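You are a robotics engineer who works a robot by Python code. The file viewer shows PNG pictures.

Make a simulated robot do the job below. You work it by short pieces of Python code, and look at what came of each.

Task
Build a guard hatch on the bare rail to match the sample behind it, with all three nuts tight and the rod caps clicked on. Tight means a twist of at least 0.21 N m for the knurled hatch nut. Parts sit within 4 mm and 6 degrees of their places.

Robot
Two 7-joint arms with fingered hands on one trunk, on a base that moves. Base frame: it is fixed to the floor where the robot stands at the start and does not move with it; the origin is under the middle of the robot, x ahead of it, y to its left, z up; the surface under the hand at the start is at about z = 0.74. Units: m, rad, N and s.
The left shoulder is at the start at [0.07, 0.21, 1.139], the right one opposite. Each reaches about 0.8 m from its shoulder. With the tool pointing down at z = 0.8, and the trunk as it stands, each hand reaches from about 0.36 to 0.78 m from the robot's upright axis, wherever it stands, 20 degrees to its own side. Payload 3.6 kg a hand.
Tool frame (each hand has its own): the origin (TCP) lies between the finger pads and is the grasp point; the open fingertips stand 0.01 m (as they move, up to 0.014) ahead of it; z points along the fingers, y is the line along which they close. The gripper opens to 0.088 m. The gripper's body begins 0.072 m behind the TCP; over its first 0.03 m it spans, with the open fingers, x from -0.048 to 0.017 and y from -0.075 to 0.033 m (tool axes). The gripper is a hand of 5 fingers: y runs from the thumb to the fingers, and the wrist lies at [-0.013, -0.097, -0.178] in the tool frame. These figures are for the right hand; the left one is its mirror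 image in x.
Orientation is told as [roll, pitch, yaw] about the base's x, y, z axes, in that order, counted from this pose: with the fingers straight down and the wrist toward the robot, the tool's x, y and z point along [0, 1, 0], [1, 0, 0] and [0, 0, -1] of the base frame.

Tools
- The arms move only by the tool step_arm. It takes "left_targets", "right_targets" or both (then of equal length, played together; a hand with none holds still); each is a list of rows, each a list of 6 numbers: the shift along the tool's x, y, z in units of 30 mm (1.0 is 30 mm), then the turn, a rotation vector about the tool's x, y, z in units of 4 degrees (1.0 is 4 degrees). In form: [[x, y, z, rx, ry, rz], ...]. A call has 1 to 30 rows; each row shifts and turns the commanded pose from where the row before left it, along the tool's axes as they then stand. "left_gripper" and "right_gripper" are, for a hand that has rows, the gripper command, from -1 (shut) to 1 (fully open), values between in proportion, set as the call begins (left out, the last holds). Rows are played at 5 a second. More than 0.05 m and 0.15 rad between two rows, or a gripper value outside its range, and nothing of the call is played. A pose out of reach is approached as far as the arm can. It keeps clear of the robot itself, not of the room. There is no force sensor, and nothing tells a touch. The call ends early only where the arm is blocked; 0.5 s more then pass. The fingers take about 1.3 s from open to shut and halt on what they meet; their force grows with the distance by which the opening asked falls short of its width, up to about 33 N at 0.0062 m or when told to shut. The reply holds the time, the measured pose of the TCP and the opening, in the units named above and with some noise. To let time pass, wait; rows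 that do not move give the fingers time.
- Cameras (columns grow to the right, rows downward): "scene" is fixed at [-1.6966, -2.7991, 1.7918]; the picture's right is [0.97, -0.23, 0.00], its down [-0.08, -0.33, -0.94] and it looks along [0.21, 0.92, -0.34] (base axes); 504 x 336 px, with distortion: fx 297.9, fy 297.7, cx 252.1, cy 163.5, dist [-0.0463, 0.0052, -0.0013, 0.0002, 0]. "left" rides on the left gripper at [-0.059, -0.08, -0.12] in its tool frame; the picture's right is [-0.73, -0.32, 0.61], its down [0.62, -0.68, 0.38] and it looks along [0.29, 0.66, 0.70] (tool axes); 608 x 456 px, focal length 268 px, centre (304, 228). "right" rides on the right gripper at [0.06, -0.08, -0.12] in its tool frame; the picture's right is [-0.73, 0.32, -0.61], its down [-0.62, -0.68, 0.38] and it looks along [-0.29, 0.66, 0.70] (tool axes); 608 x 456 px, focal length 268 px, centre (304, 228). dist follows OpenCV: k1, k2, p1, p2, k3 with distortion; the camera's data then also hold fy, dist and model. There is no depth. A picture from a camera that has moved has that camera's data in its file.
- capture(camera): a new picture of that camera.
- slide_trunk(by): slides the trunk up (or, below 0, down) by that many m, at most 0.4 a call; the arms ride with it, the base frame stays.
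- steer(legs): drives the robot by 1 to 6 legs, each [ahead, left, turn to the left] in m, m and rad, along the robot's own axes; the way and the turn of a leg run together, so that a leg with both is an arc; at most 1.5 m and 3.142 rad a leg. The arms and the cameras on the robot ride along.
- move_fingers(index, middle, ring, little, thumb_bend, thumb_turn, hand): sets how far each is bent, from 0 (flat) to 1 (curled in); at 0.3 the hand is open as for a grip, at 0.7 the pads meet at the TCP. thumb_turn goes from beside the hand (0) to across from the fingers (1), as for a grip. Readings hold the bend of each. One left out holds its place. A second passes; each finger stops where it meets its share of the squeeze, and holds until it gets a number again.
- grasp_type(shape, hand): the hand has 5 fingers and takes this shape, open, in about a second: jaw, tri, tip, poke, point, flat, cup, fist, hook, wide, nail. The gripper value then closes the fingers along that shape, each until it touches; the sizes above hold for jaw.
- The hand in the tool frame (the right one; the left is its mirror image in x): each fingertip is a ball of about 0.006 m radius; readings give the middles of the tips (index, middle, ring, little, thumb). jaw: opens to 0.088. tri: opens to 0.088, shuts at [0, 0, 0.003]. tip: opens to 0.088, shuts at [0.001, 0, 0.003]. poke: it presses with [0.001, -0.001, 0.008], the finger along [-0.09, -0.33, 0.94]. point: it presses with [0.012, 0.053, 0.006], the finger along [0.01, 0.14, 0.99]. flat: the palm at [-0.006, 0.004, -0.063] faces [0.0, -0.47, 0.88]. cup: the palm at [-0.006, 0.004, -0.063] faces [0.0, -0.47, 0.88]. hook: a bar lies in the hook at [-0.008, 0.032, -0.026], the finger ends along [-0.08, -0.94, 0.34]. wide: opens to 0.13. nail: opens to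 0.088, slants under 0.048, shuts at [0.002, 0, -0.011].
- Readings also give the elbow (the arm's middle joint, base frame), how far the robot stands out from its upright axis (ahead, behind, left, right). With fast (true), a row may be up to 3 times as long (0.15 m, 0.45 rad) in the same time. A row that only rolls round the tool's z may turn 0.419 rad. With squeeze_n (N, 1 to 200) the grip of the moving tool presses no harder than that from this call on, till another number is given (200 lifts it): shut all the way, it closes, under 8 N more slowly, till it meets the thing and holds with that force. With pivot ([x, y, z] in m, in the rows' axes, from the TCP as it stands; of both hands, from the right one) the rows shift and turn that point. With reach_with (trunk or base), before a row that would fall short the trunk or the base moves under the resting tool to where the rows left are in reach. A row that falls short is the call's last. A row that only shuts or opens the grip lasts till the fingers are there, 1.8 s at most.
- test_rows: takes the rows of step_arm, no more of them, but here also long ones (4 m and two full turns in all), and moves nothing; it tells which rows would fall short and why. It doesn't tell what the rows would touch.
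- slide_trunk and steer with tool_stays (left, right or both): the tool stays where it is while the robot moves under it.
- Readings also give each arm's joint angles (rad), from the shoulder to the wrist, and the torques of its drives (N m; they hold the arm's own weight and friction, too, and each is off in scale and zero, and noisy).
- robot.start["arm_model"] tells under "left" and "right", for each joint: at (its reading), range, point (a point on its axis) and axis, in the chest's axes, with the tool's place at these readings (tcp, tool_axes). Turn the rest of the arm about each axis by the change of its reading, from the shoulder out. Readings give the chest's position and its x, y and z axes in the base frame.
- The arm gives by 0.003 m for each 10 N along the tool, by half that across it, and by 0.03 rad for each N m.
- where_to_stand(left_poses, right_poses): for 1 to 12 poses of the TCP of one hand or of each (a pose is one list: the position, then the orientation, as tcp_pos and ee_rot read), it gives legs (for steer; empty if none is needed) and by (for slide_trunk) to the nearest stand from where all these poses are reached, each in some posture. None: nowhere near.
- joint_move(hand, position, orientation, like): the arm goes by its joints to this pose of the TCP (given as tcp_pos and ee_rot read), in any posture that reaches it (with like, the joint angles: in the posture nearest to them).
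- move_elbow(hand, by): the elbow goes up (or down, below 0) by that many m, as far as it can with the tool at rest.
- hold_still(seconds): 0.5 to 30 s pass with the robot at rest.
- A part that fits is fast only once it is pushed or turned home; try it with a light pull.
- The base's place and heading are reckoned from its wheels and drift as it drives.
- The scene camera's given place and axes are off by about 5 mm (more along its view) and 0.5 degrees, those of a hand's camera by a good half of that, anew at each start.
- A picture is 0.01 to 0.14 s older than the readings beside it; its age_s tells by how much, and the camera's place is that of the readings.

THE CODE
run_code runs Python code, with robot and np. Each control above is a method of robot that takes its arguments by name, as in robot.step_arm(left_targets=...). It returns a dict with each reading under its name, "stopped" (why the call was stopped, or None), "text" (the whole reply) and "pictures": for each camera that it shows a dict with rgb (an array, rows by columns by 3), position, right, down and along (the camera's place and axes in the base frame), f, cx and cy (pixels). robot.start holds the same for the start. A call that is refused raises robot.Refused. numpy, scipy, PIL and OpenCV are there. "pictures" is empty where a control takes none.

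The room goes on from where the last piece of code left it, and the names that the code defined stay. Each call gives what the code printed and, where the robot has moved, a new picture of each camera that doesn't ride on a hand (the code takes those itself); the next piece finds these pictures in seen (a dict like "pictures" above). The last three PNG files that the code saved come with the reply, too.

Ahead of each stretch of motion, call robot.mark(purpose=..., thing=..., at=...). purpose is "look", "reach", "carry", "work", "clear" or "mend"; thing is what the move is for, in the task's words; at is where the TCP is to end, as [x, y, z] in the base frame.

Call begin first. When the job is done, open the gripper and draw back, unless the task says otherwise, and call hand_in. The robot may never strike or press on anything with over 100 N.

Request:
begin()

```text
The code runs in /workdir/runs/start0.
time_s: 0.0
left_tcp_pos: [0.4718, -0.0433, 1.1603]
left_ee_rot: [0.002, 0.002, 0.001]
left_width: 0.0877
left_shape: jaw
left_bend: [0.3, 0.3, 0.3, 0.3, 0.3, 0.97]
left_fingertips: [[-0.0047, 0.049, 0.002], [0.0089, 0.0503, 0.0025], [0.0229, 0.0494, 0.0003], [0.0352, 0.0487, -0.0165], [0.0006, -0.0498, 0.0011]]
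left_joint angles: [2.304, 0.239, -1.74, 1.719, 1.632, -1.41, 1.47]
left_joint torques: [10.79, 2.9, 3.42, -2.99, -0.21, 0.01, -0.1]
left_elbow: [0.3004, 0.256, 1.3411]
right_tcp_pos: [0.3476, -0.4083, 1.2618]
right_ee_rot: [0.001, 0.002, 0.001]
right_width: 0.0877
right_shape: jaw
right_bend: [0.3, 0.3, 0.3, 0.3, 0.3, 0.97]
right_fingertips: [[0.005, 0.0484, 0.0017], [-0.009, 0.0499, 0.0031], [-0.0227, 0.0499, -0.0002], [-0.0362, 0.0482, -0.0163], [-0.0003, -0.0503, 0.0008]]
right_joint angles: [0.6, 2.138, 0.038, 1.845, 2.117, -1.412, 0.255]
right_joint torques: [2.06, 8.57, 5.09, -2.7, -0.24, 0.26, 0.28]
right_elbow: [-0.0011, -0.468, 1.2912]
trunk travel left (down, up): [-0.675, 0.265]
robot x, y, heading: [0.0004, -0.002, 0.002]
stands out: [0.536, 0.267, 0.31, 0.543]
chest position: [0.0033, -0.0016, 1.1394]
chest axes: [[1.0, 0.0, -0.0017], [0.0, 1.0, 0.0015], [0.0017, -0.0015, 1.0]]
at 0 s; pictures: scene
```

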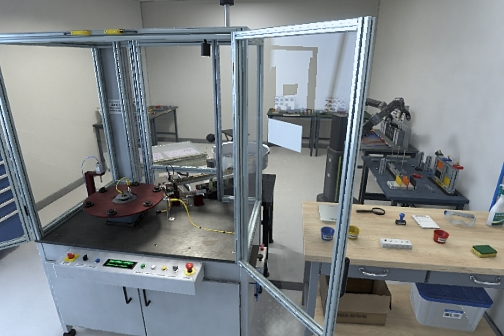

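```python
from PIL import Image
import json
print({k:(v if k not in('pictures','text') else '...') for k,v in robot.start.items()})
def save(p,name,s=1):
    im=Image.fromarray(np.asarray(p['rgb']).astype(np.uint8))
    if s!=1: im=im.resize((int(im.width*s),int(im.height*s)),Image.LANCZOS)
    im.save(name)
P={}
for c in ['scene','left','right']:
    r=robot.capture(camera=c)
    p=r['pictures'][c]; P[c]=p
    print(c,{k:v for k,v in p.items() if k!='rgb'})
    save(p,c+'.png',2)
```

```text
{'stopped': None, 'text': '...', 'time_s': 0.0, 'left_tcp_pos': [0.4718, -0.0433, 1.1603], 'left_ee_rot': [0.002, 0.002, 0.001], 'left_width': 0.0877, 'left_shape': 'jaw', 'left_bend': [0.3, 0.3, 0.3, 0.3, 0.3, 0.97], 'left_fingertips': [[-0.0047, 0.049, 0.002], [0.0089, 0.0503, 0.0025], [0.0229, 0.0494, 0.0003], [0.0352, 0.0487, -0.0165], [0.0006, -0.0498, 0.0011]], 'left_joint angles': [2.304, 0.239, -1.74, 1.719, 1.632, -1.41, 1.47], 'left_joint torques': [10.79, 2.9, 3.42, -2.99, -0.21, 0.01, -0.1], 'left_elbow': [0.3004, 0.256, 1.3411], 'right_tcp_pos': [0.3476, -0.4083, 1.2618], 'right_ee_rot': [0.001, 0.002, 0.001], 'right_width': 0.0877, 'right_shape': 'jaw', 'right_bend': [0.3, 0.3, 0.3, 0.3, 0.3, 0.97], 'right_fingertips': [[0.005, 0.0484, 0.0017], [-0.009, 0.0499, 0.0031], [-0.0227, 0.0499, -0.0002], [-0.0362, 0.0482, -0.0163], [-0.0003, -0.0503, 0.0008]], 'right_joint angles': [0.6, 2.138, 0.038, 1.845, 2.117, -1.412, 0.255], 'right_joint torques': [2.06, 8.57, 5.09, -2.7, -0.24, 0.26, 0.28], 'right_elbow': [-0.0011, -0.468, 1.2912], 'trunk travel left (down, up)': [-0.675, 0.265], 'robot x, y, heading': [0.0004, -0.002, 0.002], 'stands out': [0.536, 0.267, 0.31, 0.543], 'chest position': [0.0033, -0.0016, 1.1394], 'chest axes': [[1.0, 0.0, -0.0017], [0.0, 1.0, 0.0015],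 [0.0017, -0.0015, 1.0]], 'pictures': '...', 'arm_model': {'left': {'at': [2.30349, 0.23859, -1.74079, 1.71985, 1.63241, -1.4104, 1.46922], 'range': [[-1.15192, 2.96706], [-0.40143, 2.56563], [-2.56563, 2.56563], [0.03491, 2.51327], [-2.86234, 2.86234], [-1.41372, 1.41372], [-3.00197, 3.00197]], 'point': [[0.068, 0.1441, 0.0], [0.068, 0.212, -0.0001], [0.1344, 0.2338, 0.0598], [0.2976, 0.2569, 0.2005], [0.336, 0.1681, 0.2134], [0.3709, -0.0264, 0.2005], [0.4041, -0.0265, 0.1566]], 'axis': [[0.0, -1.0, 0.0015], [-0.6702, 0.0011, 0.7422], [-0.7211, -0.2373, -0.6509], [0.6309, 0.1633, -0.7585], [-0.1761, 0.9822, 0.065], [-0.7931, -0.1024, -0.6005], [-0.6038, 0.0015, 0.7972]], 'slides': [False, False, False, False, False, False, False], 'tcp': [0.4682, -0.0394, 0.0229], 'tool_axes': [[0.0001, 1.0, -0.0018], [1.0, -0.0001, 0.0025], [0.0025, -0.0018, -1.0]]}, 'right': {'at': [0.59987, 2.13785, 0.03822, 1.84499, 2.11743, -1.4111, 0.25412], 'range': [[-1.15192, 2.96706], [-0.40143, 2.56563], [-2.56563, 2.56563], [0.03491, 2.51327], [-2.86234, 2.86234], [-1.41372, 1.41372], [-3.00197, 3.00197]], 'point': [[0.068, -0.1407, 0.0005], [0.068, -0.2086, 0.0006], [0.0401, -0.2862, 0.0414], [-0.0018, -0.4665, 0.1541], [0.076, -0.4668, 0.2131], [0.2459, -0.4175, 0.3021], [0.2791, -0.4175, 0.2583]], 'axis': [[0.0, -1.0, 0.0015], [-0.8245, -0.0008, -0.5659], [-0.304, -0.8428, 0.4441], [-0.5085, 0.5378, 0.6724], [0.8578, 0.2488, 0.4497], [0.2007, -0.9677, 0.1526], [0.6035, -0.0006, -0.7974]], 'slides': [False, False, False, False, False, False, False], 'tcp': [0.3431, -0.405, 0.1245], 'tool_axes': [[-0.0003, 1.0, -0.001], [1.0, 0.0003, 0.0021], [0.0021, -0.001, -1.0]]}}}
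scene {'position': array([-1.6966, -2.7991,  1.7918]), 'right': array([ 0.9743, -0.2254,  0.    ]), 'down': array([-0.0756, -0.327 , -0.942 ]), 'along': array([ 0.2123,  0.9178, -0.3356]), 'f': 297.9, 'cx': 252.1, 'cy': 163.5, 'fy': 297.7, 'dist': array([-0.0463,  0.0052, -0.0013,  0.0002,  0.    ]), 'model': 'radial', 'age_s': 0.045}
left {'position': array([ 0.3916, -0.1016,  1.2807]), 'right': array([-0.3237, -0.7264, -0.6062]), 'down': array([-0.6816,  0.6234, -0.3831]), 'along': array([ 0.6562,  0.2892, -0.697 ]), 'f': 267.8, 'cx': 304.0, 'cy': 228.0, 'age_s': 0.047}
right {'position': array([ 0.2682, -0.3495,  1.382 ]), 'right': array([ 0.3217, -0.7284,  0.6049]), 'down': array([-0.683 , -0.6211, -0.3845]), 'along': array([ 0.6558, -0.2895, -0.6973]), 'f': 267.8, 'cx': 304.0, 'cy': 228.0, 'age_s': 0.028}
at 0 s; pictures: scene.png, left.png, right.png
```

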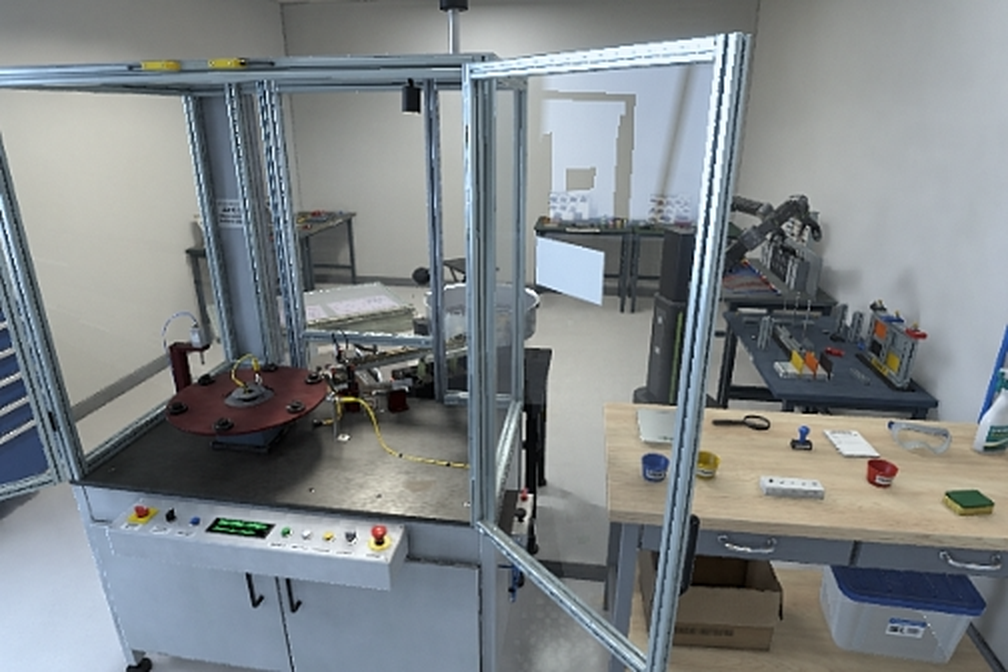

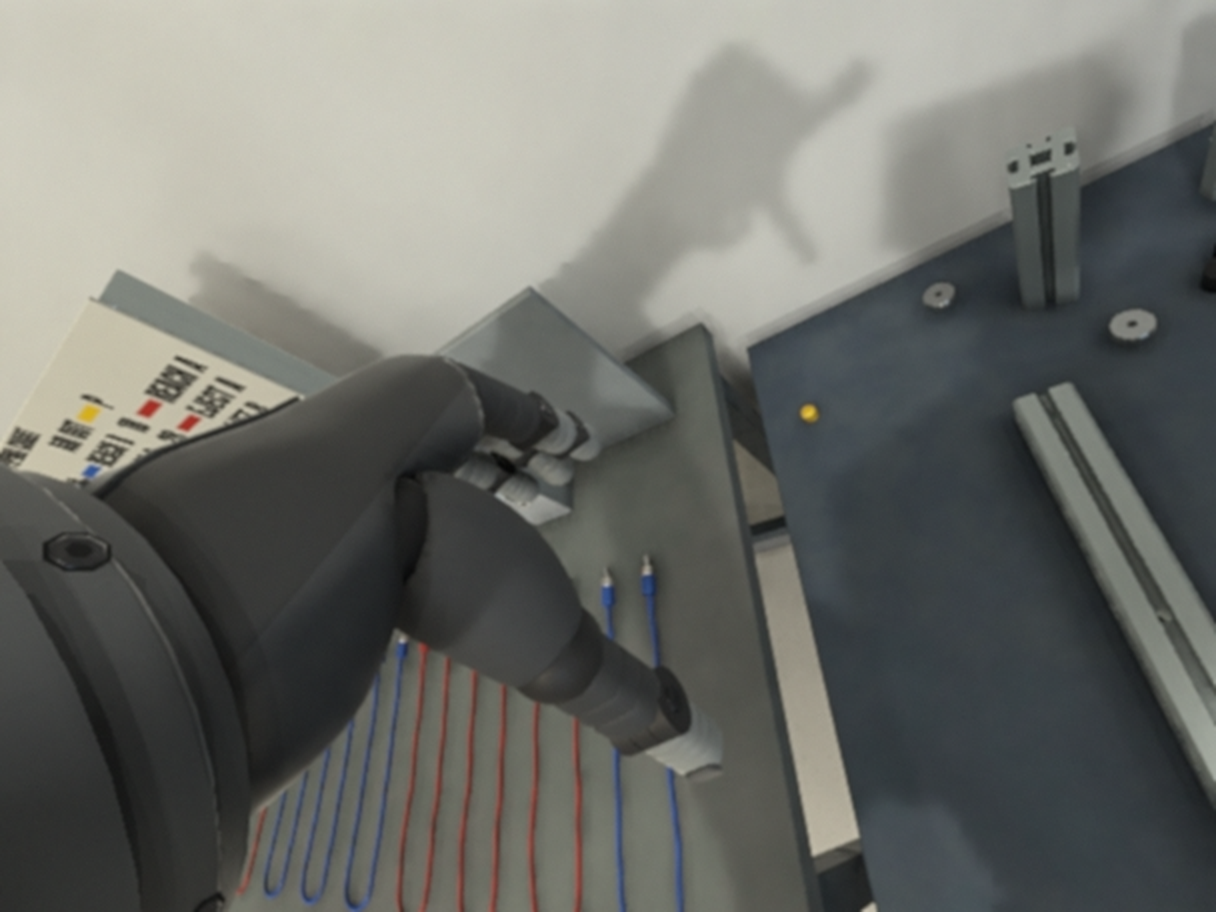

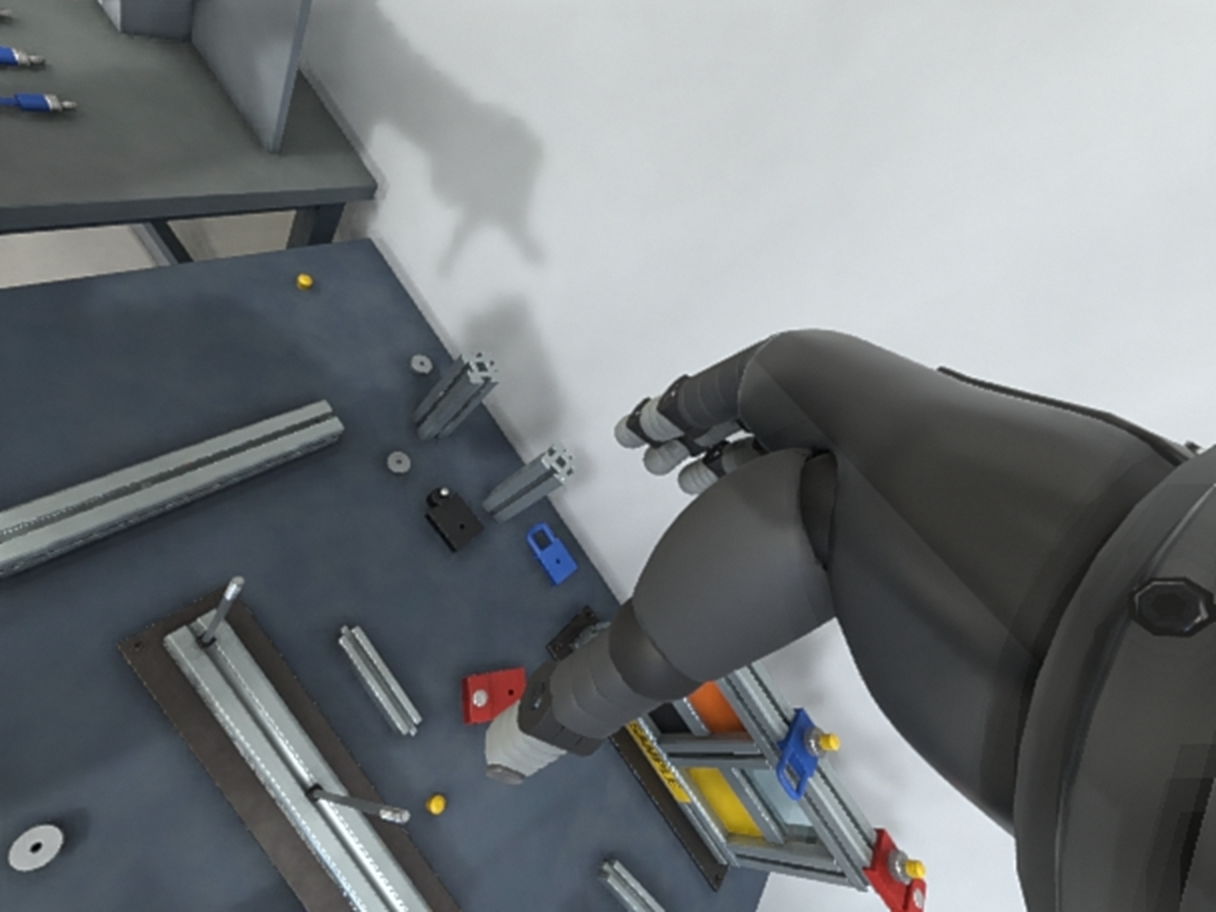

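```python
import cv2
from scipy.spatial.transform import Rotation as Rot
def crop(p,box,name,s=4):
    im=Image.fromarray(np.asarray(p['rgb']).astype(np.uint8)).crop(box)
    im=im.resize((int(im.width*s),int(im.height*s)),Image.BICUBIC); im.save(name)
def ray(p,u,v):
    x=(u-p['cx'])/p['f']; y=(v-p['cy'])/p.get('fy',p['f'])
    if 'dist' in p:
        q=cv2.undistortPoints(np.array([[[u,v]]],float),np.array([[p['f'],0,p['cx']],[0,p['fy'],p['cy']],[0,0,1]]),np.array(p['dist']))[0,0]; x,y=q
    d=np.array(p['along'])+x*np.array(p['right'])+y*np.array(p['down'])
    return d/np.linalg.norm(d)
def onz(p,u,v,z):
    d=ray(p,u,v); o=np.array(p['position']); return o+d*(z-o[2])/d[2]
def proj(p,X):
    X=np.array(X,float)-np.array(p['position'])
    z=X@np.array(p['along']); x=X@np.array(p['right'])/z; y=X@np.array(p['down'])/z
    if 'dist' in p:
        k1,k2,p1,p2,k3=p['dist']; r2=x*x+y*y; c=1+k1*r2+k2*r2*r2
        x,y=x*c+2*p1*x*y+p2*(r2+2*x*x), y*c+p1*(r2+2*y*y)+2*p2*x*y
    return np.stack([p['cx']+p['f']*x,p['cy']+p.get('fy',p['f'])*y],-1)
def tri(obs):
    A=np.zeros((3,3));b=np.zeros(3)
    for p,u,v in obs:
        d=ray(p,u,v);M=np.eye(3)-np.outer(d,d);A+=M;b+=M@np.array(p['position'])
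    X=np.linalg.solve(A,b)
    return X,[np.round(proj(p,X)-[u,v],1) for p,u,v in obs]
crop(P['scene'],(340,85,490,220),'a.png',8)
np.set_printoptions(precision=4,suppress=True,linewidth=150)
L,R=P['left'],P['right']
print(tri([(L,809/2,412/2),(R,304/2,282/2)]))
print(tri([(L,939/2,295/2),(R,421/2,364/2)]))
print(tri([(L,1133/2,324/2),(R,399/2,462/2)]))
print(tri([(L,1042/2,157/2),(R,480/2,367/2)]))
for n,(u,v) in dict(rod1=(207,640),rod2=(315,793),washer=(36,847),cap=(436,803),red=(495,695),blue=(550,553),black=(452,520),plate=(120,645),plate2=(235,587),s1=(590,607),s2=(717,888)).items():
    print(n,onz(R,u/2,v/2,0.74))
```

```text
(array([ 0.7488, -0.1229,  0.745 ]), [array([-0.5, -0.9]), array([-0.8,  0.5])])
(array([ 0.762 , -0.2955,  0.7488]), [array([-0.6, -0.9]), array([-0.6,  0.5])])
(array([ 0.6176, -0.3573,  0.7516]), [array([-0.6, -0.9]), array([-0.6,  0.4])])
(array([ 0.6978, -0.357 ,  0.8974]), [array([-0.5, -0.7]), array([-0.4,  0.4])])
rod1 [ 0.3585 -0.3282  0.74  ]
rod2 [ 0.2935 -0.492   0.74  ]
washer [ 0.1945 -0.3357  0.74  ]
cap [ 0.3301 -0.6073  0.74  ]
red [ 0.4506 -0.6156  0.74  ]
blue [ 0.6517 -0.5987  0.74  ]
black [ 0.6037 -0.4553  0.74  ]
plate [ 0.3246 -0.2776  0.74  ]
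plate2 [ 0.4083 -0.3146  0.74  ]
s1 [ 0.6198 -0.6916  0.74  ]
s2 [ 0.3919 -1.031   0.74  ]
at 0 s; pictures: a.png
```

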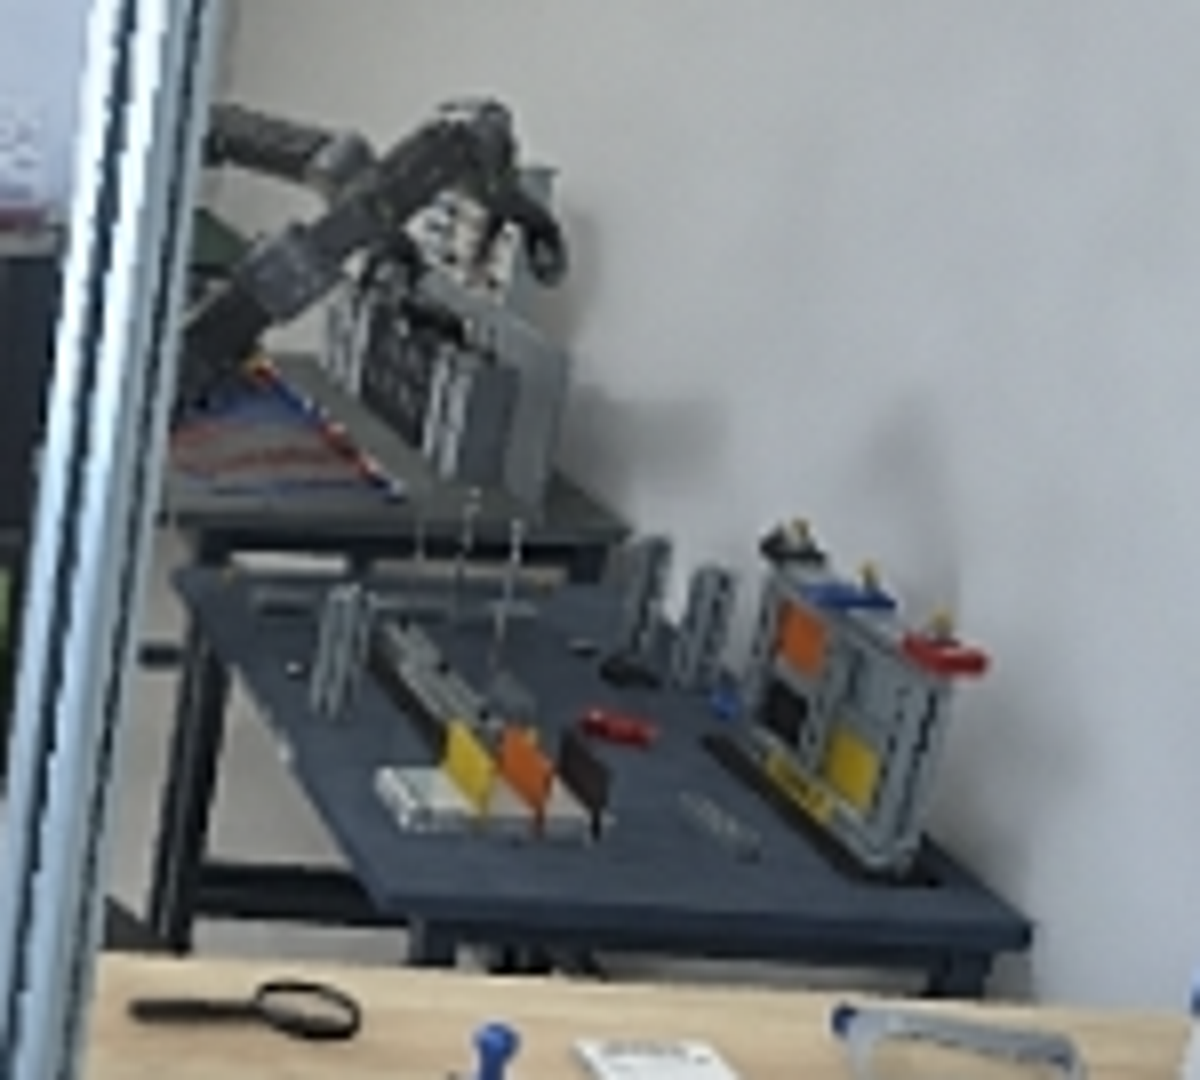

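```python
def ortho(p,x0,x1,y0,y1,z=0.74,res=0.001,name=None,grid=0.1,T=None):
    # image up = +x, image right = -y
    xs=np.arange(x1,x0,-res); ys=np.arange(y1,y0,-res)
    X,Y=np.meshgrid(xs,ys,indexing='ij')
    Pt=np.stack([X,Y,np.full_like(X,z)],-1)
    if T is not None: Pt=T(Pt)
    uv=proj(p,Pt).astype(np.float32)
    dep=(Pt-np.array(p['position']))@np.array(p['along'])
    uv[dep<0.01]=-10
    im=cv2.remap(np.asarray(p['rgb']).astype(np.uint8),uv[...,0],uv[...,1],cv2.INTER_CUBIC)
    if grid:
        for gx in np.arange(np.ceil(x0/grid)*grid,x1,grid):
            r=int(round((x1-gx)/res)); cv2.line(im,(0,r),(12,r),(255,255,0),1); cv2.putText(im,'%.2f'%gx,(14,r+4),0,0.4,(255,255,0),1)
            for gy in np.arange(np.ceil(y0/grid)*grid,y1,grid):
                c=int(round((y1-gy)/res)); cv2.drawMarker(im,(c,r),(0,255,0),0,5)
        for gy in np.arange(np.ceil(y0/grid)*grid,y1,grid):
            c=int(round((y1-gy)/res)); cv2.putText(im,'%.2f'%gy,(c-16,12),0,0.4,(255,255,0),1)
    if name: Image.fromarray(im).save(name)
    return im
ortho(R,-0.3,1.0,-1.5,0.3,res=0.0015,name='a.png')
ortho(P['scene'],-0.6,1.0,-1.8,0.3,res=0.002,name='b.png')
ortho(L,-0.3,1.0,-1.5,0.3,res=0.0015,name='c.png');
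```

```text
at 0 s; pictures: a.png, b.png, c.png
```

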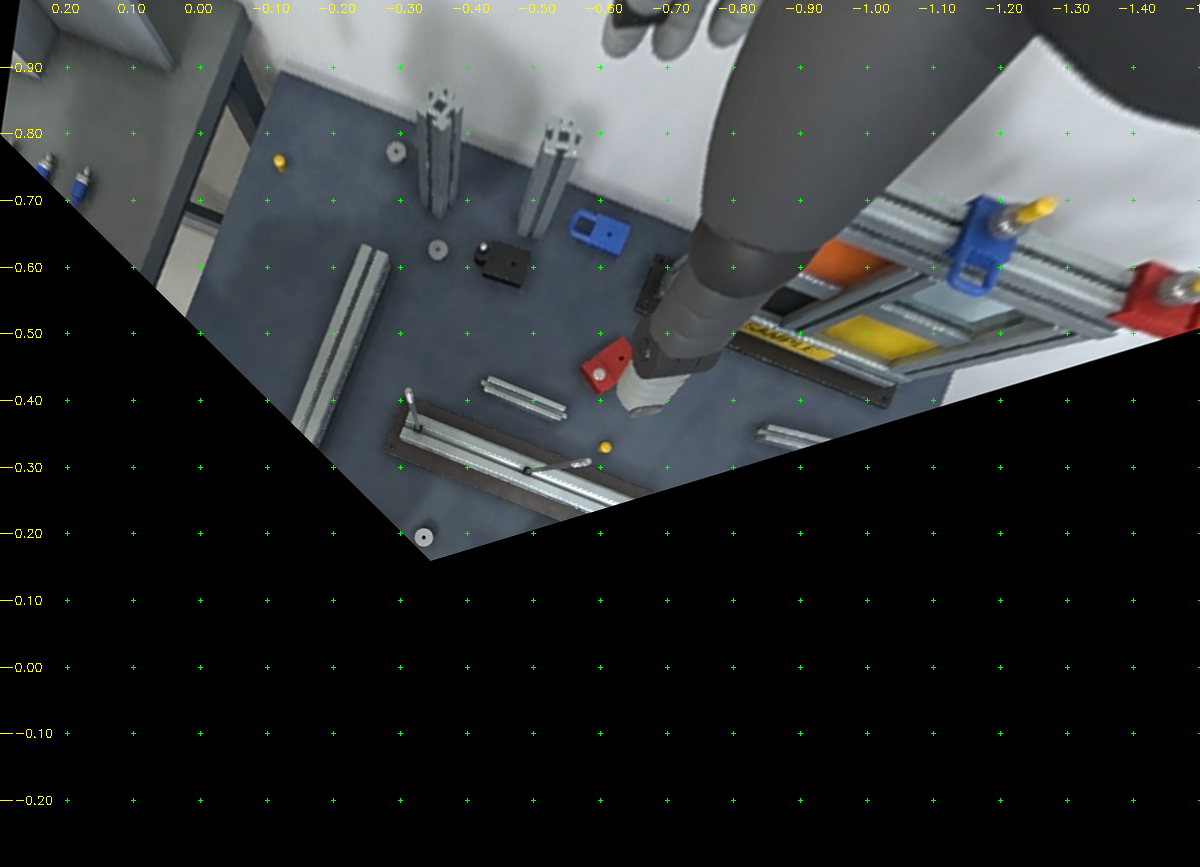

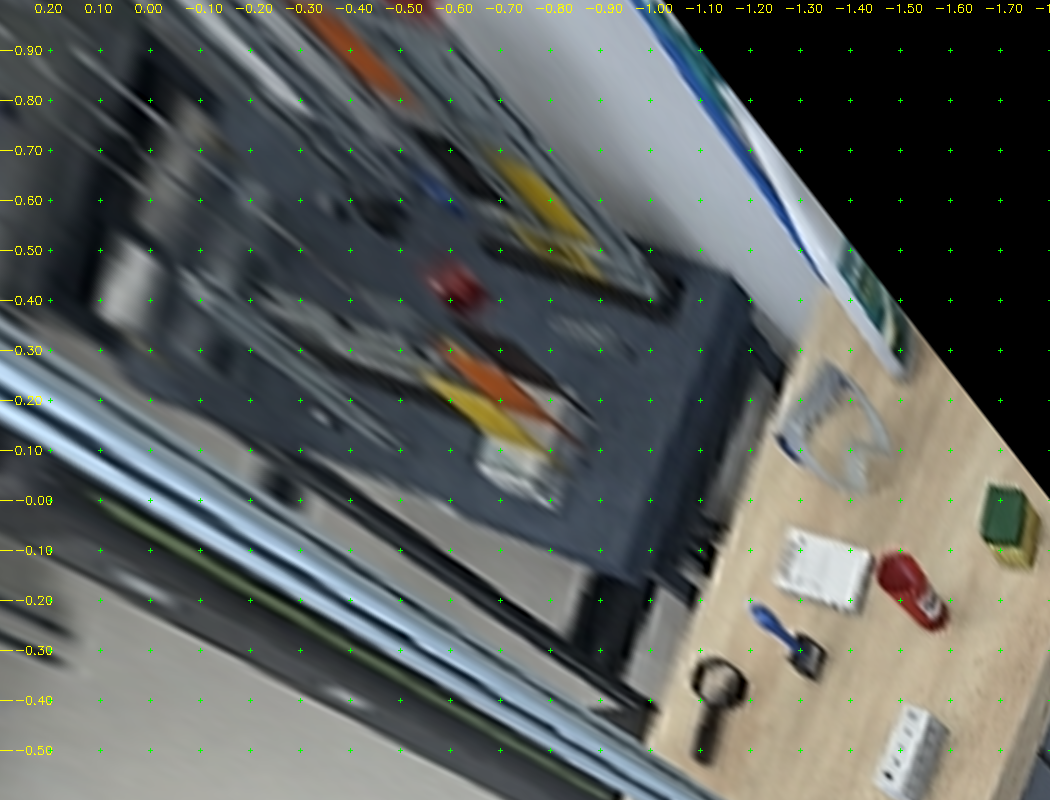

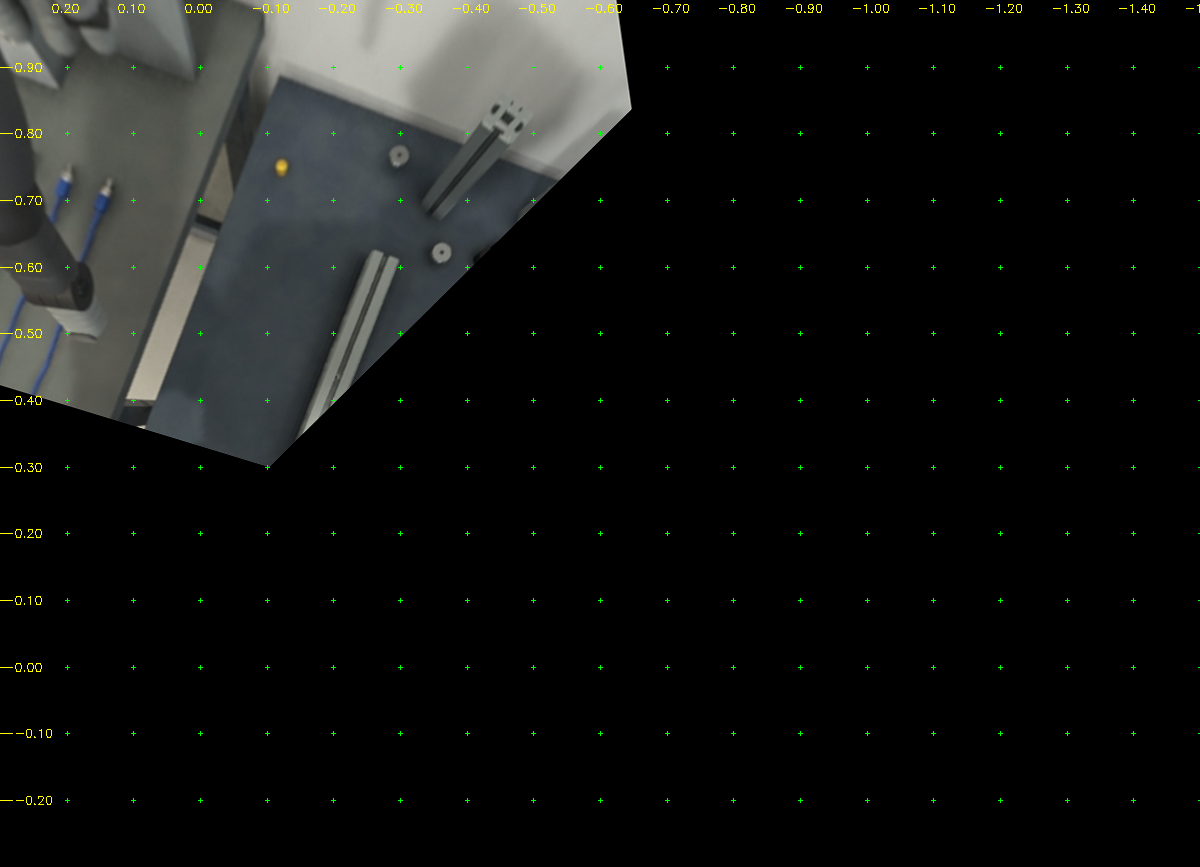

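```python
def leg_for(D,th):
    if abs(th)<1e-6: return [float(D[0]),float(D[1]),0.0]
    M=np.array([[np.sin(th),-(1-np.cos(th))],[1-np.cos(th),np.sin(th)]])/th
    a=np.linalg.solve(M,D); return [float(a[0]),float(a[1]),float(th)]
TH=np.radians(-21.3)
U=np.array([np.cos(TH),np.sin(TH),0]);V=np.array([-np.sin(TH),np.cos(TH),0])
D=(-0.35*V-0.02*U)[:2]
robot.mark(purpose='reach',thing='bare rail',at=[float(x) for x in (np.r_[D,0]+0.47*U-0.04*V+[0,0,1.16])])
r=robot.steer(legs=[leg_for(D,TH)])
print(r['text'])
LOG=[]
def cap(c,name=None,s=2):
    r=robot.capture(camera=c); p=r['pictures'][c]; p['rd']={k:v for k,v in r.items() if k not in('pictures','text')}; p['cam']=c
    LOG.append(p); p['id']=len(LOG)-1
    if name: save(p,name,s)
    return p
L=cap('left','left.png');R=cap('right','right.png')
```

```text
time_s: 2.5
left_tcp_pos: [0.2787, -0.5328, 1.1595]
left_ee_rot: [0.001, 0.004, -0.371]
left_width: 0.0877
left_shape: jaw
left_bend: [0.3, 0.3, 0.3, 0.3, 0.3, 0.97]
left_fingertips: [[-0.0047, 0.049, 0.002], [0.0089, 0.0503, 0.0025], [0.0229, 0.0494, 0.0003], [0.0352, 0.0487, -0.0165], [0.0006, -0.0498, 0.0011]]
left_joint angles: [2.302, 0.241, -1.742, 1.721, 1.632, -1.41, 1.468]
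left_joint torques: [11.09, 2.46, 3.84, -3.57, -0.15, -0.06, -0.04]
left_elbow: [0.2242, -0.1948, 1.341]
right_tcp_pos: [0.0308, -0.8275, 1.2613]
right_ee_rot: [0.001, 0.003, -0.371]
right_width: 0.0877
right_shape: jaw
right_bend: [0.3, 0.3, 0.3, 0.3, 0.3, 0.97]
right_fingertips: [[0.005, 0.0484, 0.0017], [-0.009, 0.0499, 0.0031], [-0.0227, 0.0499, -0.0002], [-0.0362, 0.0482, -0.0163], [-0.0003, -0.0503, 0.0008]]
right_joint angles: [0.595, 2.14, 0.042, 1.845, 2.119, -1.41, 0.255]
right_joint torques: [1.97, 8.29, 5.21, -3.14, -0.3, 0.21, 0.25]
right_elbow: [-0.3182, -0.7619, 1.2935]
trunk travel left (down, up): [-0.675, 0.265]
robot x, y, heading: [-0.1478, -0.326, -0.368]
stands out: [0.537, 0.267, 0.314, 0.54]
chest position: [-0.1465, -0.3242, 1.1384]
chest axes: [[0.9323, -0.3617, -0.0021], [0.3617, 0.9323, -0.0005], [0.0021, -0.0002, 1.0]]
at 3 s; pictures: scene, left.png, right.png
```

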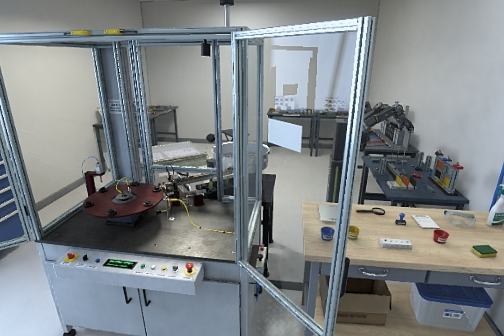

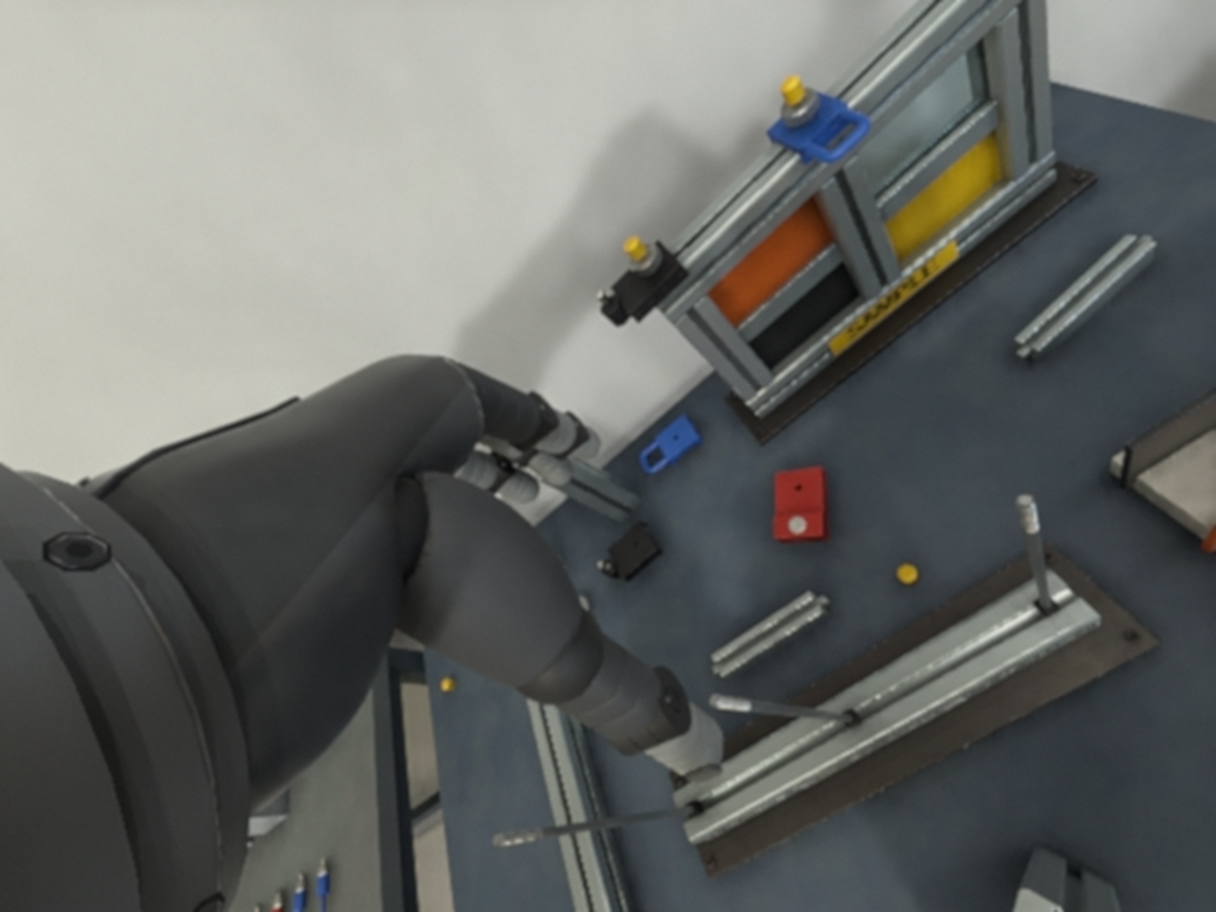

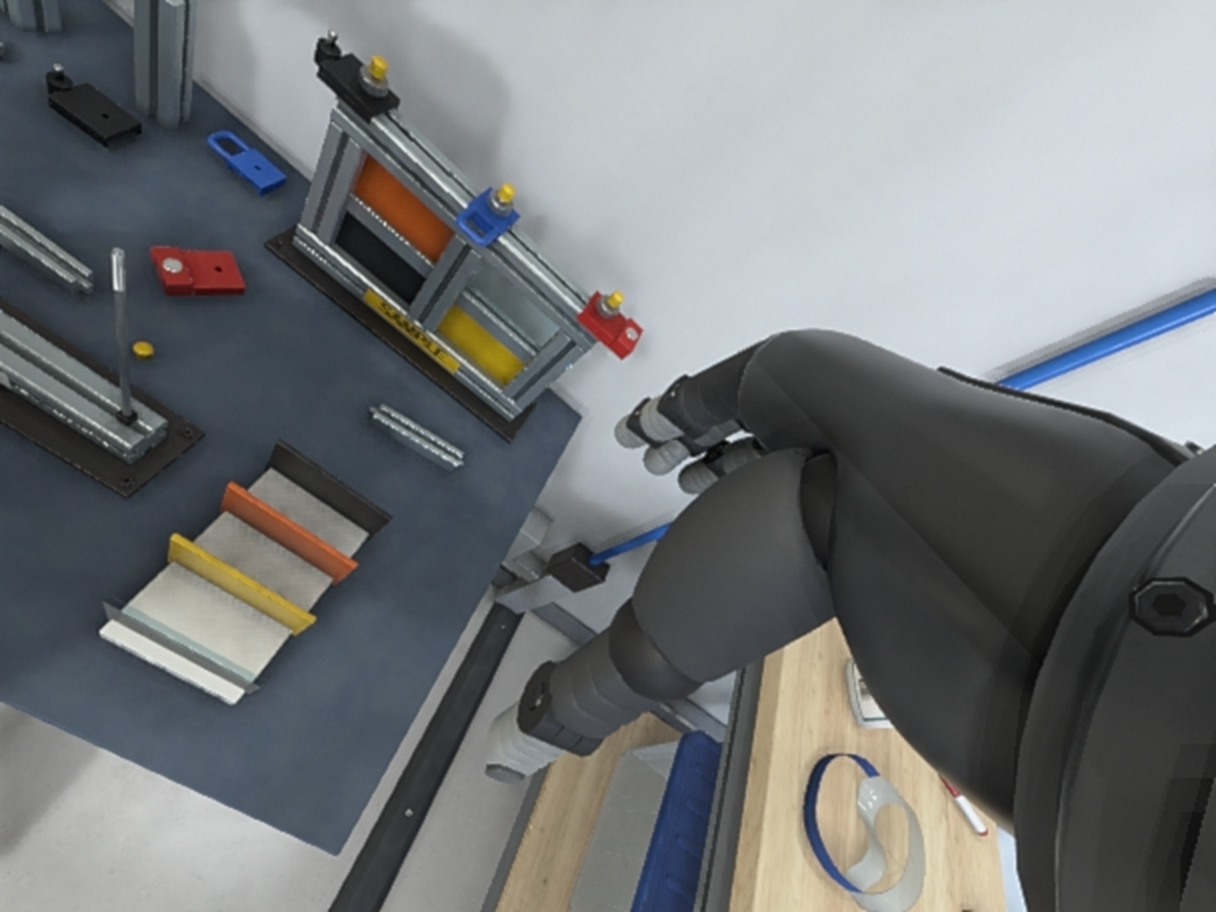

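```python
RW=np.stack([U,V,[0,0,1]],1)  # W->base
def toW(p):
    q=dict(p)
    for k in['position','right','down','along']: q[k]=RW.T@np.array(p[k])
    return q
L0,R0=toW(P['left']),toW(P['right']); L1,R1=toW(L),toW(R)
def look(p,target,span,name=None,n=900,up=(0,0,1),m=None):
    # virtual upright view centred on target; span = width in m at target
    o=np.array(p['position']);a=np.array(target,float)-o;dist=np.linalg.norm(a);a/=dist
    r=np.cross(a,up);r/=np.linalg.norm(r);d=np.cross(a,r);f=n*dist/span; m=m or n
    q=dict(position=o,along=a,right=r,down=d,f=f,cx=n/2,cy=m/2)
    uu,vv=np.meshgrid(np.arange(n),np.arange(m))
    Pt=o+a+((uu-n/2)/f)[...,None]*r+((vv-m/2)/f)[...,None]*d
    uv=proj(p,Pt).astype(np.float32)
    q['rgb']=cv2.remap(np.asarray(p['rgb']).astype(np.uint8),uv[...,0],uv[...,1],cv2.INTER_CUBIC)
    if name: Image.fromarray(q['rgb']).save(name)
    return q
pts={'rod1top':[(L1,497,840),(R0,238,580)],'rod2top':[(L1,713,701),(R0,406,817)],'rod3top':[(L1,1024,498),(R1,118,253)],
'rod1bot':[(L1,695,808),(R0,207,640)],'rod2bot':[(L1,850,717),(R0,315,793)],'rod3bot':[(L1,1047,605),(R1,127,416)],
'scap1':[(L1,633,244),(R1,379,64)],'scap2':[(L1,792,85),(R1,507,191)],'cap':[(L1,907,574),(R1,143,349),(R0,436,803)],
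'redhole':[(L1,798,488),(R1,219,269),(R0,511,692)],'bluehole':[(L1,679,438),(R1,257,168),(R0,558,561)],'blackhole':[(L1,637,544),(R1,105,116),(R0,462,526)]}
for k,o in pts.items(): print(k,*tri([(p,u/2,v/2) for p,u,v in o]))
a=look(L1,(0.77,-0.6,0.87),0.55,'a.png',1200,m=900)
b=look(R1,(0.77,-0.6,0.87),0.55,'b.png',1200,m=900)
c=ortho(L1,0.15,0.92,-0.95,0.25,res=0.001,name='c.png')
```

```text
rod1top [ 0.4461 -0.1782  1.0178] [array([-0.1, -0.6]), array([-0.6,  0.3])]
rod2top [ 0.4452 -0.3418  1.0249] [array([0. , 0.1]), array([ 0.1, -0.1])]
rod3top [ 0.4499 -0.5018  1.0219] [array([-0.6, -1.3]), array([-1. ,  0.3])]
rod1bot [ 0.4466 -0.1795  0.7877] [array([-0.2, -0.6]), array([-0.6,  0.3])]
rod2bot [ 0.4466 -0.3414  0.7942] [array([0.3, 0.5]), array([ 0.5, -0.3])]
rod3bot [ 0.4493 -0.5025  0.795 ] [array([-0.4, -1.1]), array([-1. ,  0.3])]
scap1 [ 0.7862 -0.4482  1.0218] [array([-1.1, -1.1]), array([-0.7,  1.2])]
scap2 [ 0.7863 -0.6109  1.0213] [array([-0.9, -1.1]), array([-0.6,  0.8])]
cap [ 0.528  -0.4432  0.7491] [array([ 0. , -0.8]), array([-1.8,  0.6]), array([ 0.9, -0.7])]
redhole [ 0.6551 -0.416   0.757 ] [array([ 0.2, -1.6]), array([-1.9,  0.4]), array([ 0.2, -0.5])]
bluehole [ 0.8147 -0.3342  0.7561] [array([-1.1, -1.8]), array([-1.1,  0.8]), array([-0.6,  0.3])]
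blackhole [ 0.7252 -0.2189  0.7554] [array([-0.8, -1.4]), array([-1.3,  0.7]), array([-0.2,  0.2])]
at 3 s; pictures: a.png, b.png, c.png
```

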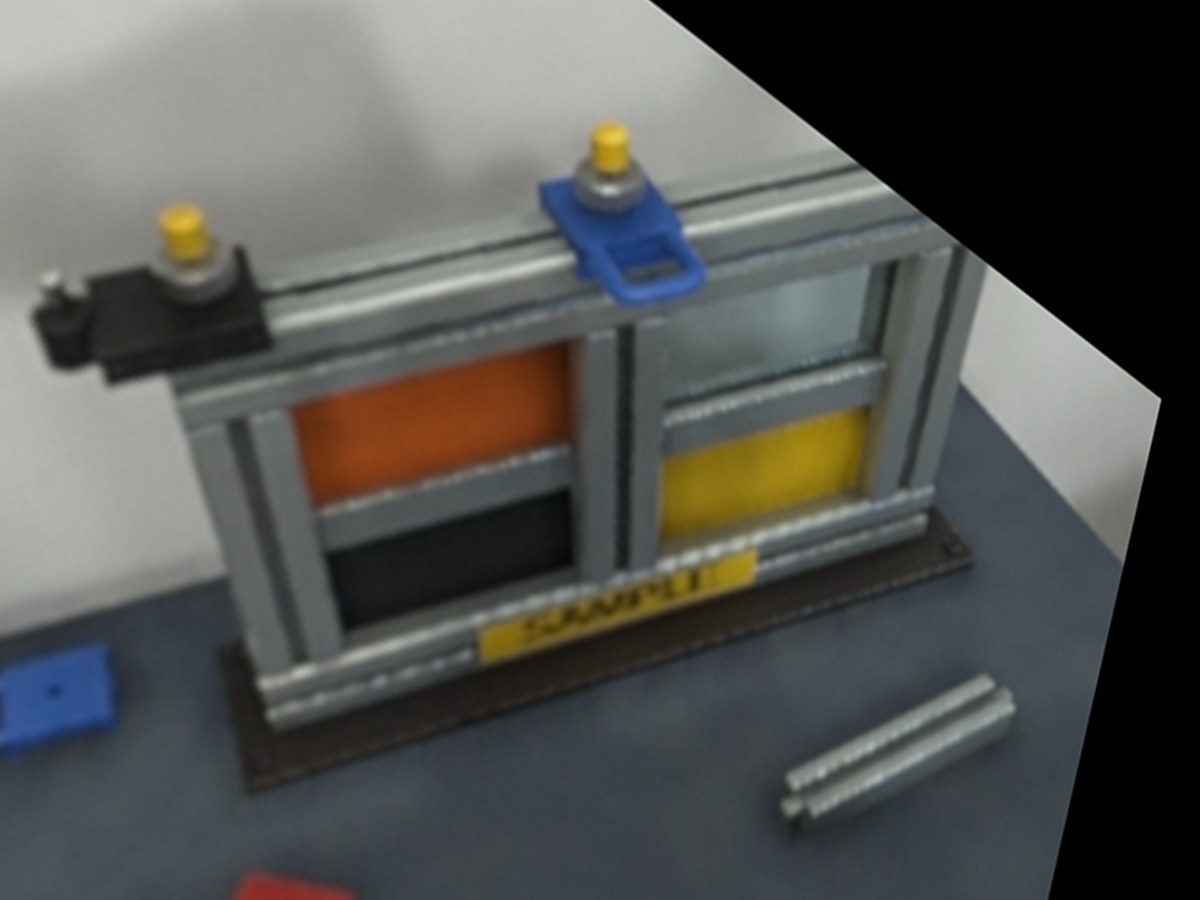

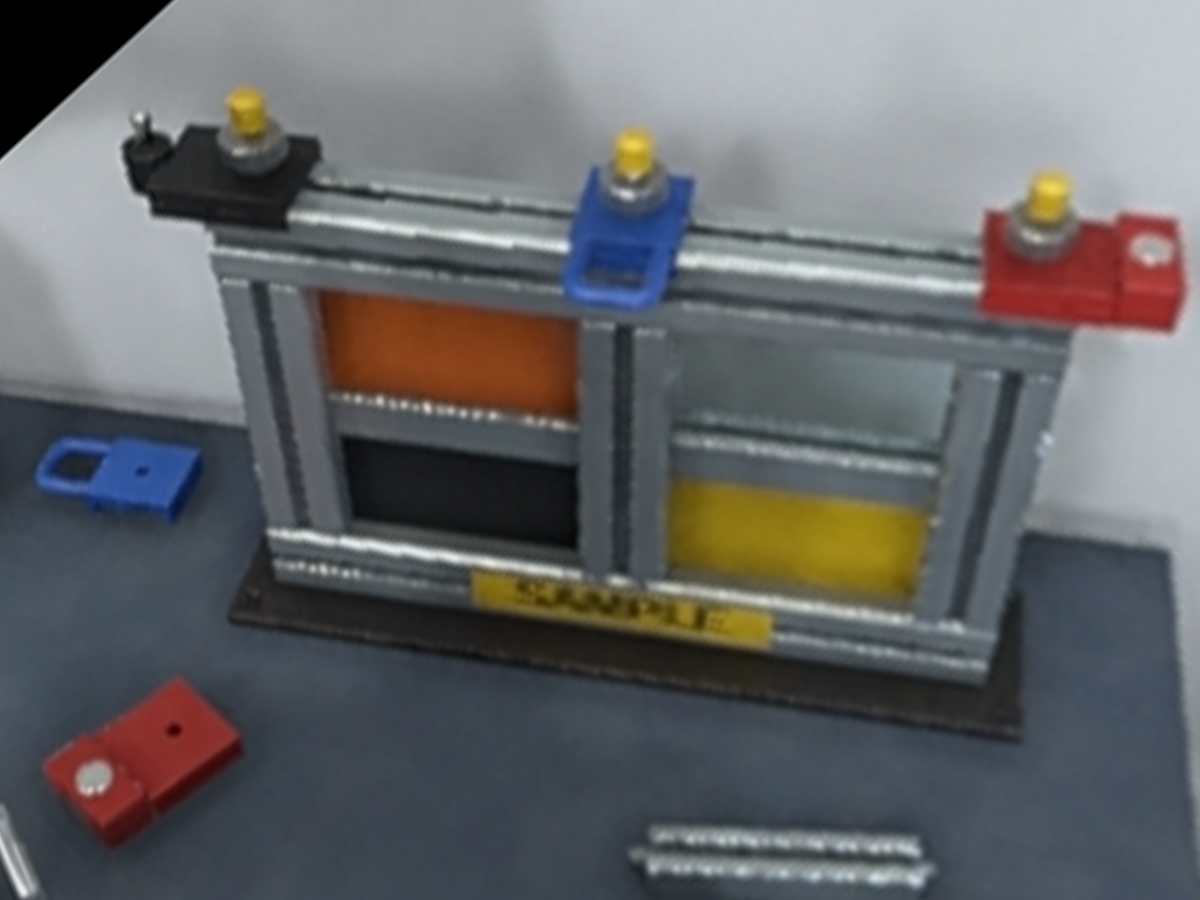

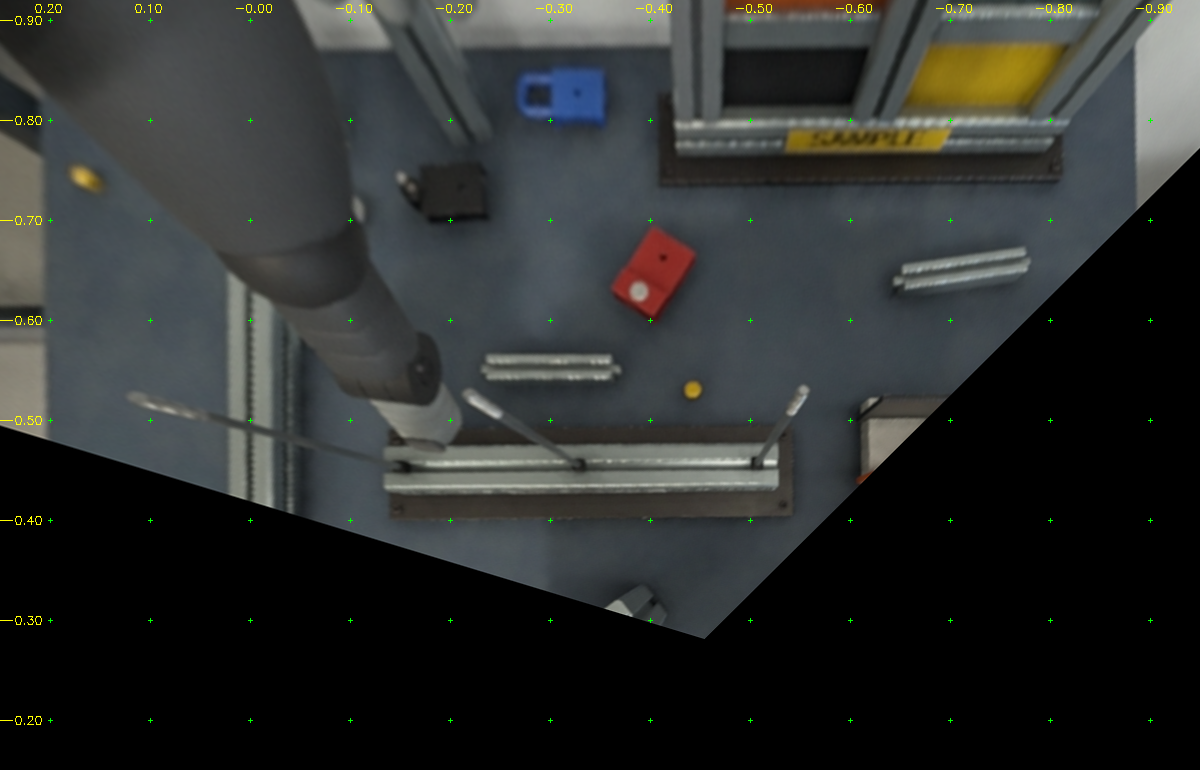

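```python
S=toW(cap('scene'))
q=look(S,(0.15,-0.35,0.75),1.5,None,1100,m=1300)
im=q['rgb'].copy()
for u_ in np.arange(-0.4,0.41,0.1):
    for z_ in np.arange(0.0,1.5,0.1):
        pt=proj(q,[u_,-0.357,z_]); cv2.drawMarker(im,(int(pt[0]),int(pt[1])),(255,0,0) if abs(u_)<1e-6 else (0,255,0),0,5)
Image.fromarray(im).save('a.png')
ortho(R1,0.15,0.92,-0.95,-0.2,res=0.0008,name='b.png')
ortho(R0,0.15,0.92,-0.7,0.25,res=0.0008,name='c.png')
print(onz(R1,0,351,0.74),onz(R1,335/2,853/2,0.74))
AM=robot.start['arm_model']
def fk(hand,q,frames=False):
    m=AM[hand];T=np.eye(4);pts=[];axs=[]
    for i in range(7):
        a=np.array(m['axis'][i]);a/=np.linalg.norm(a);p=np.array(m['point'][i])
        pts.append(T[:3,:3]@p+T[:3,3]);axs.append(T[:3,:3]@a)
        Rm=Rot.from_rotvec(a*(q[i]-m['at'][i])).as_matrix();Ti=np.eye(4);Ti[:3,:3]=Rm;Ti[:3,3]=p-Rm@p
        T=T@Ti
    pos=T[:3,:3]@np.array(m['tcp'])+T[:3,3];Rt=T[:3,:3]@np.array(m['tool_axes']).T
    if frames: return pos,Rt,np.array(pts),np.array(axs)
    return pos,Rt
for h in['left','right']:
    print(fk(h,np.zeros(7),True))
```

```text
[ 0.239  -0.5991  0.74  ] [ 0.2424 -0.8916  0.74  ]
(array([ 0.0397,  0.1981, -0.7984]), array([[-0.    ,  0.7997, -0.6005],
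       [ 1.    , -0.001 , -0.0013],
       [-0.0016, -0.6005, -0.7997]]), array([[ 0.068 ,  0.1441,  0.    ],
       [ 0.068 ,  0.212 , -0.0001],
       [ 0.0681,  0.2118, -0.0921],
       [ 0.0976,  0.2115, -0.3068],
       [ 0.0686,  0.2114, -0.4   ],
       [ 0.0689,  0.2111, -0.5981],
       [ 0.0691,  0.211 , -0.6531]]), array([[ 0.    , -1.    ,  0.0015],
       [ 1.    , -0.    ,  0.0018],
       [-0.0018,  0.0015,  1.    ],
       [-0.    , -1.    ,  0.0015],
       [-0.0018,  0.0015,  1.    ],
       [-0.    , -1.    ,  0.0016],
       [-0.0017,  0.0016,  1.    ]]))
(array([ 0.0396, -0.1971, -0.7977]), array([[ 0.0002,  0.7996, -0.6006],
       [ 1.    , -0.0011, -0.0012],
       [-0.0016, -0.6006, -0.7996]]), array([[ 0.068 , -0.1407,  0.0005],
       [ 0.068 , -0.2086,  0.0006],
       [ 0.0682, -0.2086, -0.0914],
       [ 0.0976, -0.2091, -0.3061],
       [ 0.0687, -0.2092, -0.3993],
       [ 0.0689, -0.2095, -0.5974],
       [ 0.0691, -0.2095, -0.6523]]), array([[ 0.    , -1.    ,  0.0015],
       [-1.    ,  0.    , -0.0016],
       [ 0.0016, -0.0015, -1.    ],
       [-0.0002, -1.    ,  0.0016],
       [ 0.0016, -0.0016, -1.    ],
       [-0.0002, -1.    ,  0.0015],
       [ 0.0015, -0.0016, -1.    ]]))
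at 3 s; pictures: a.png, b.png, c.png
```

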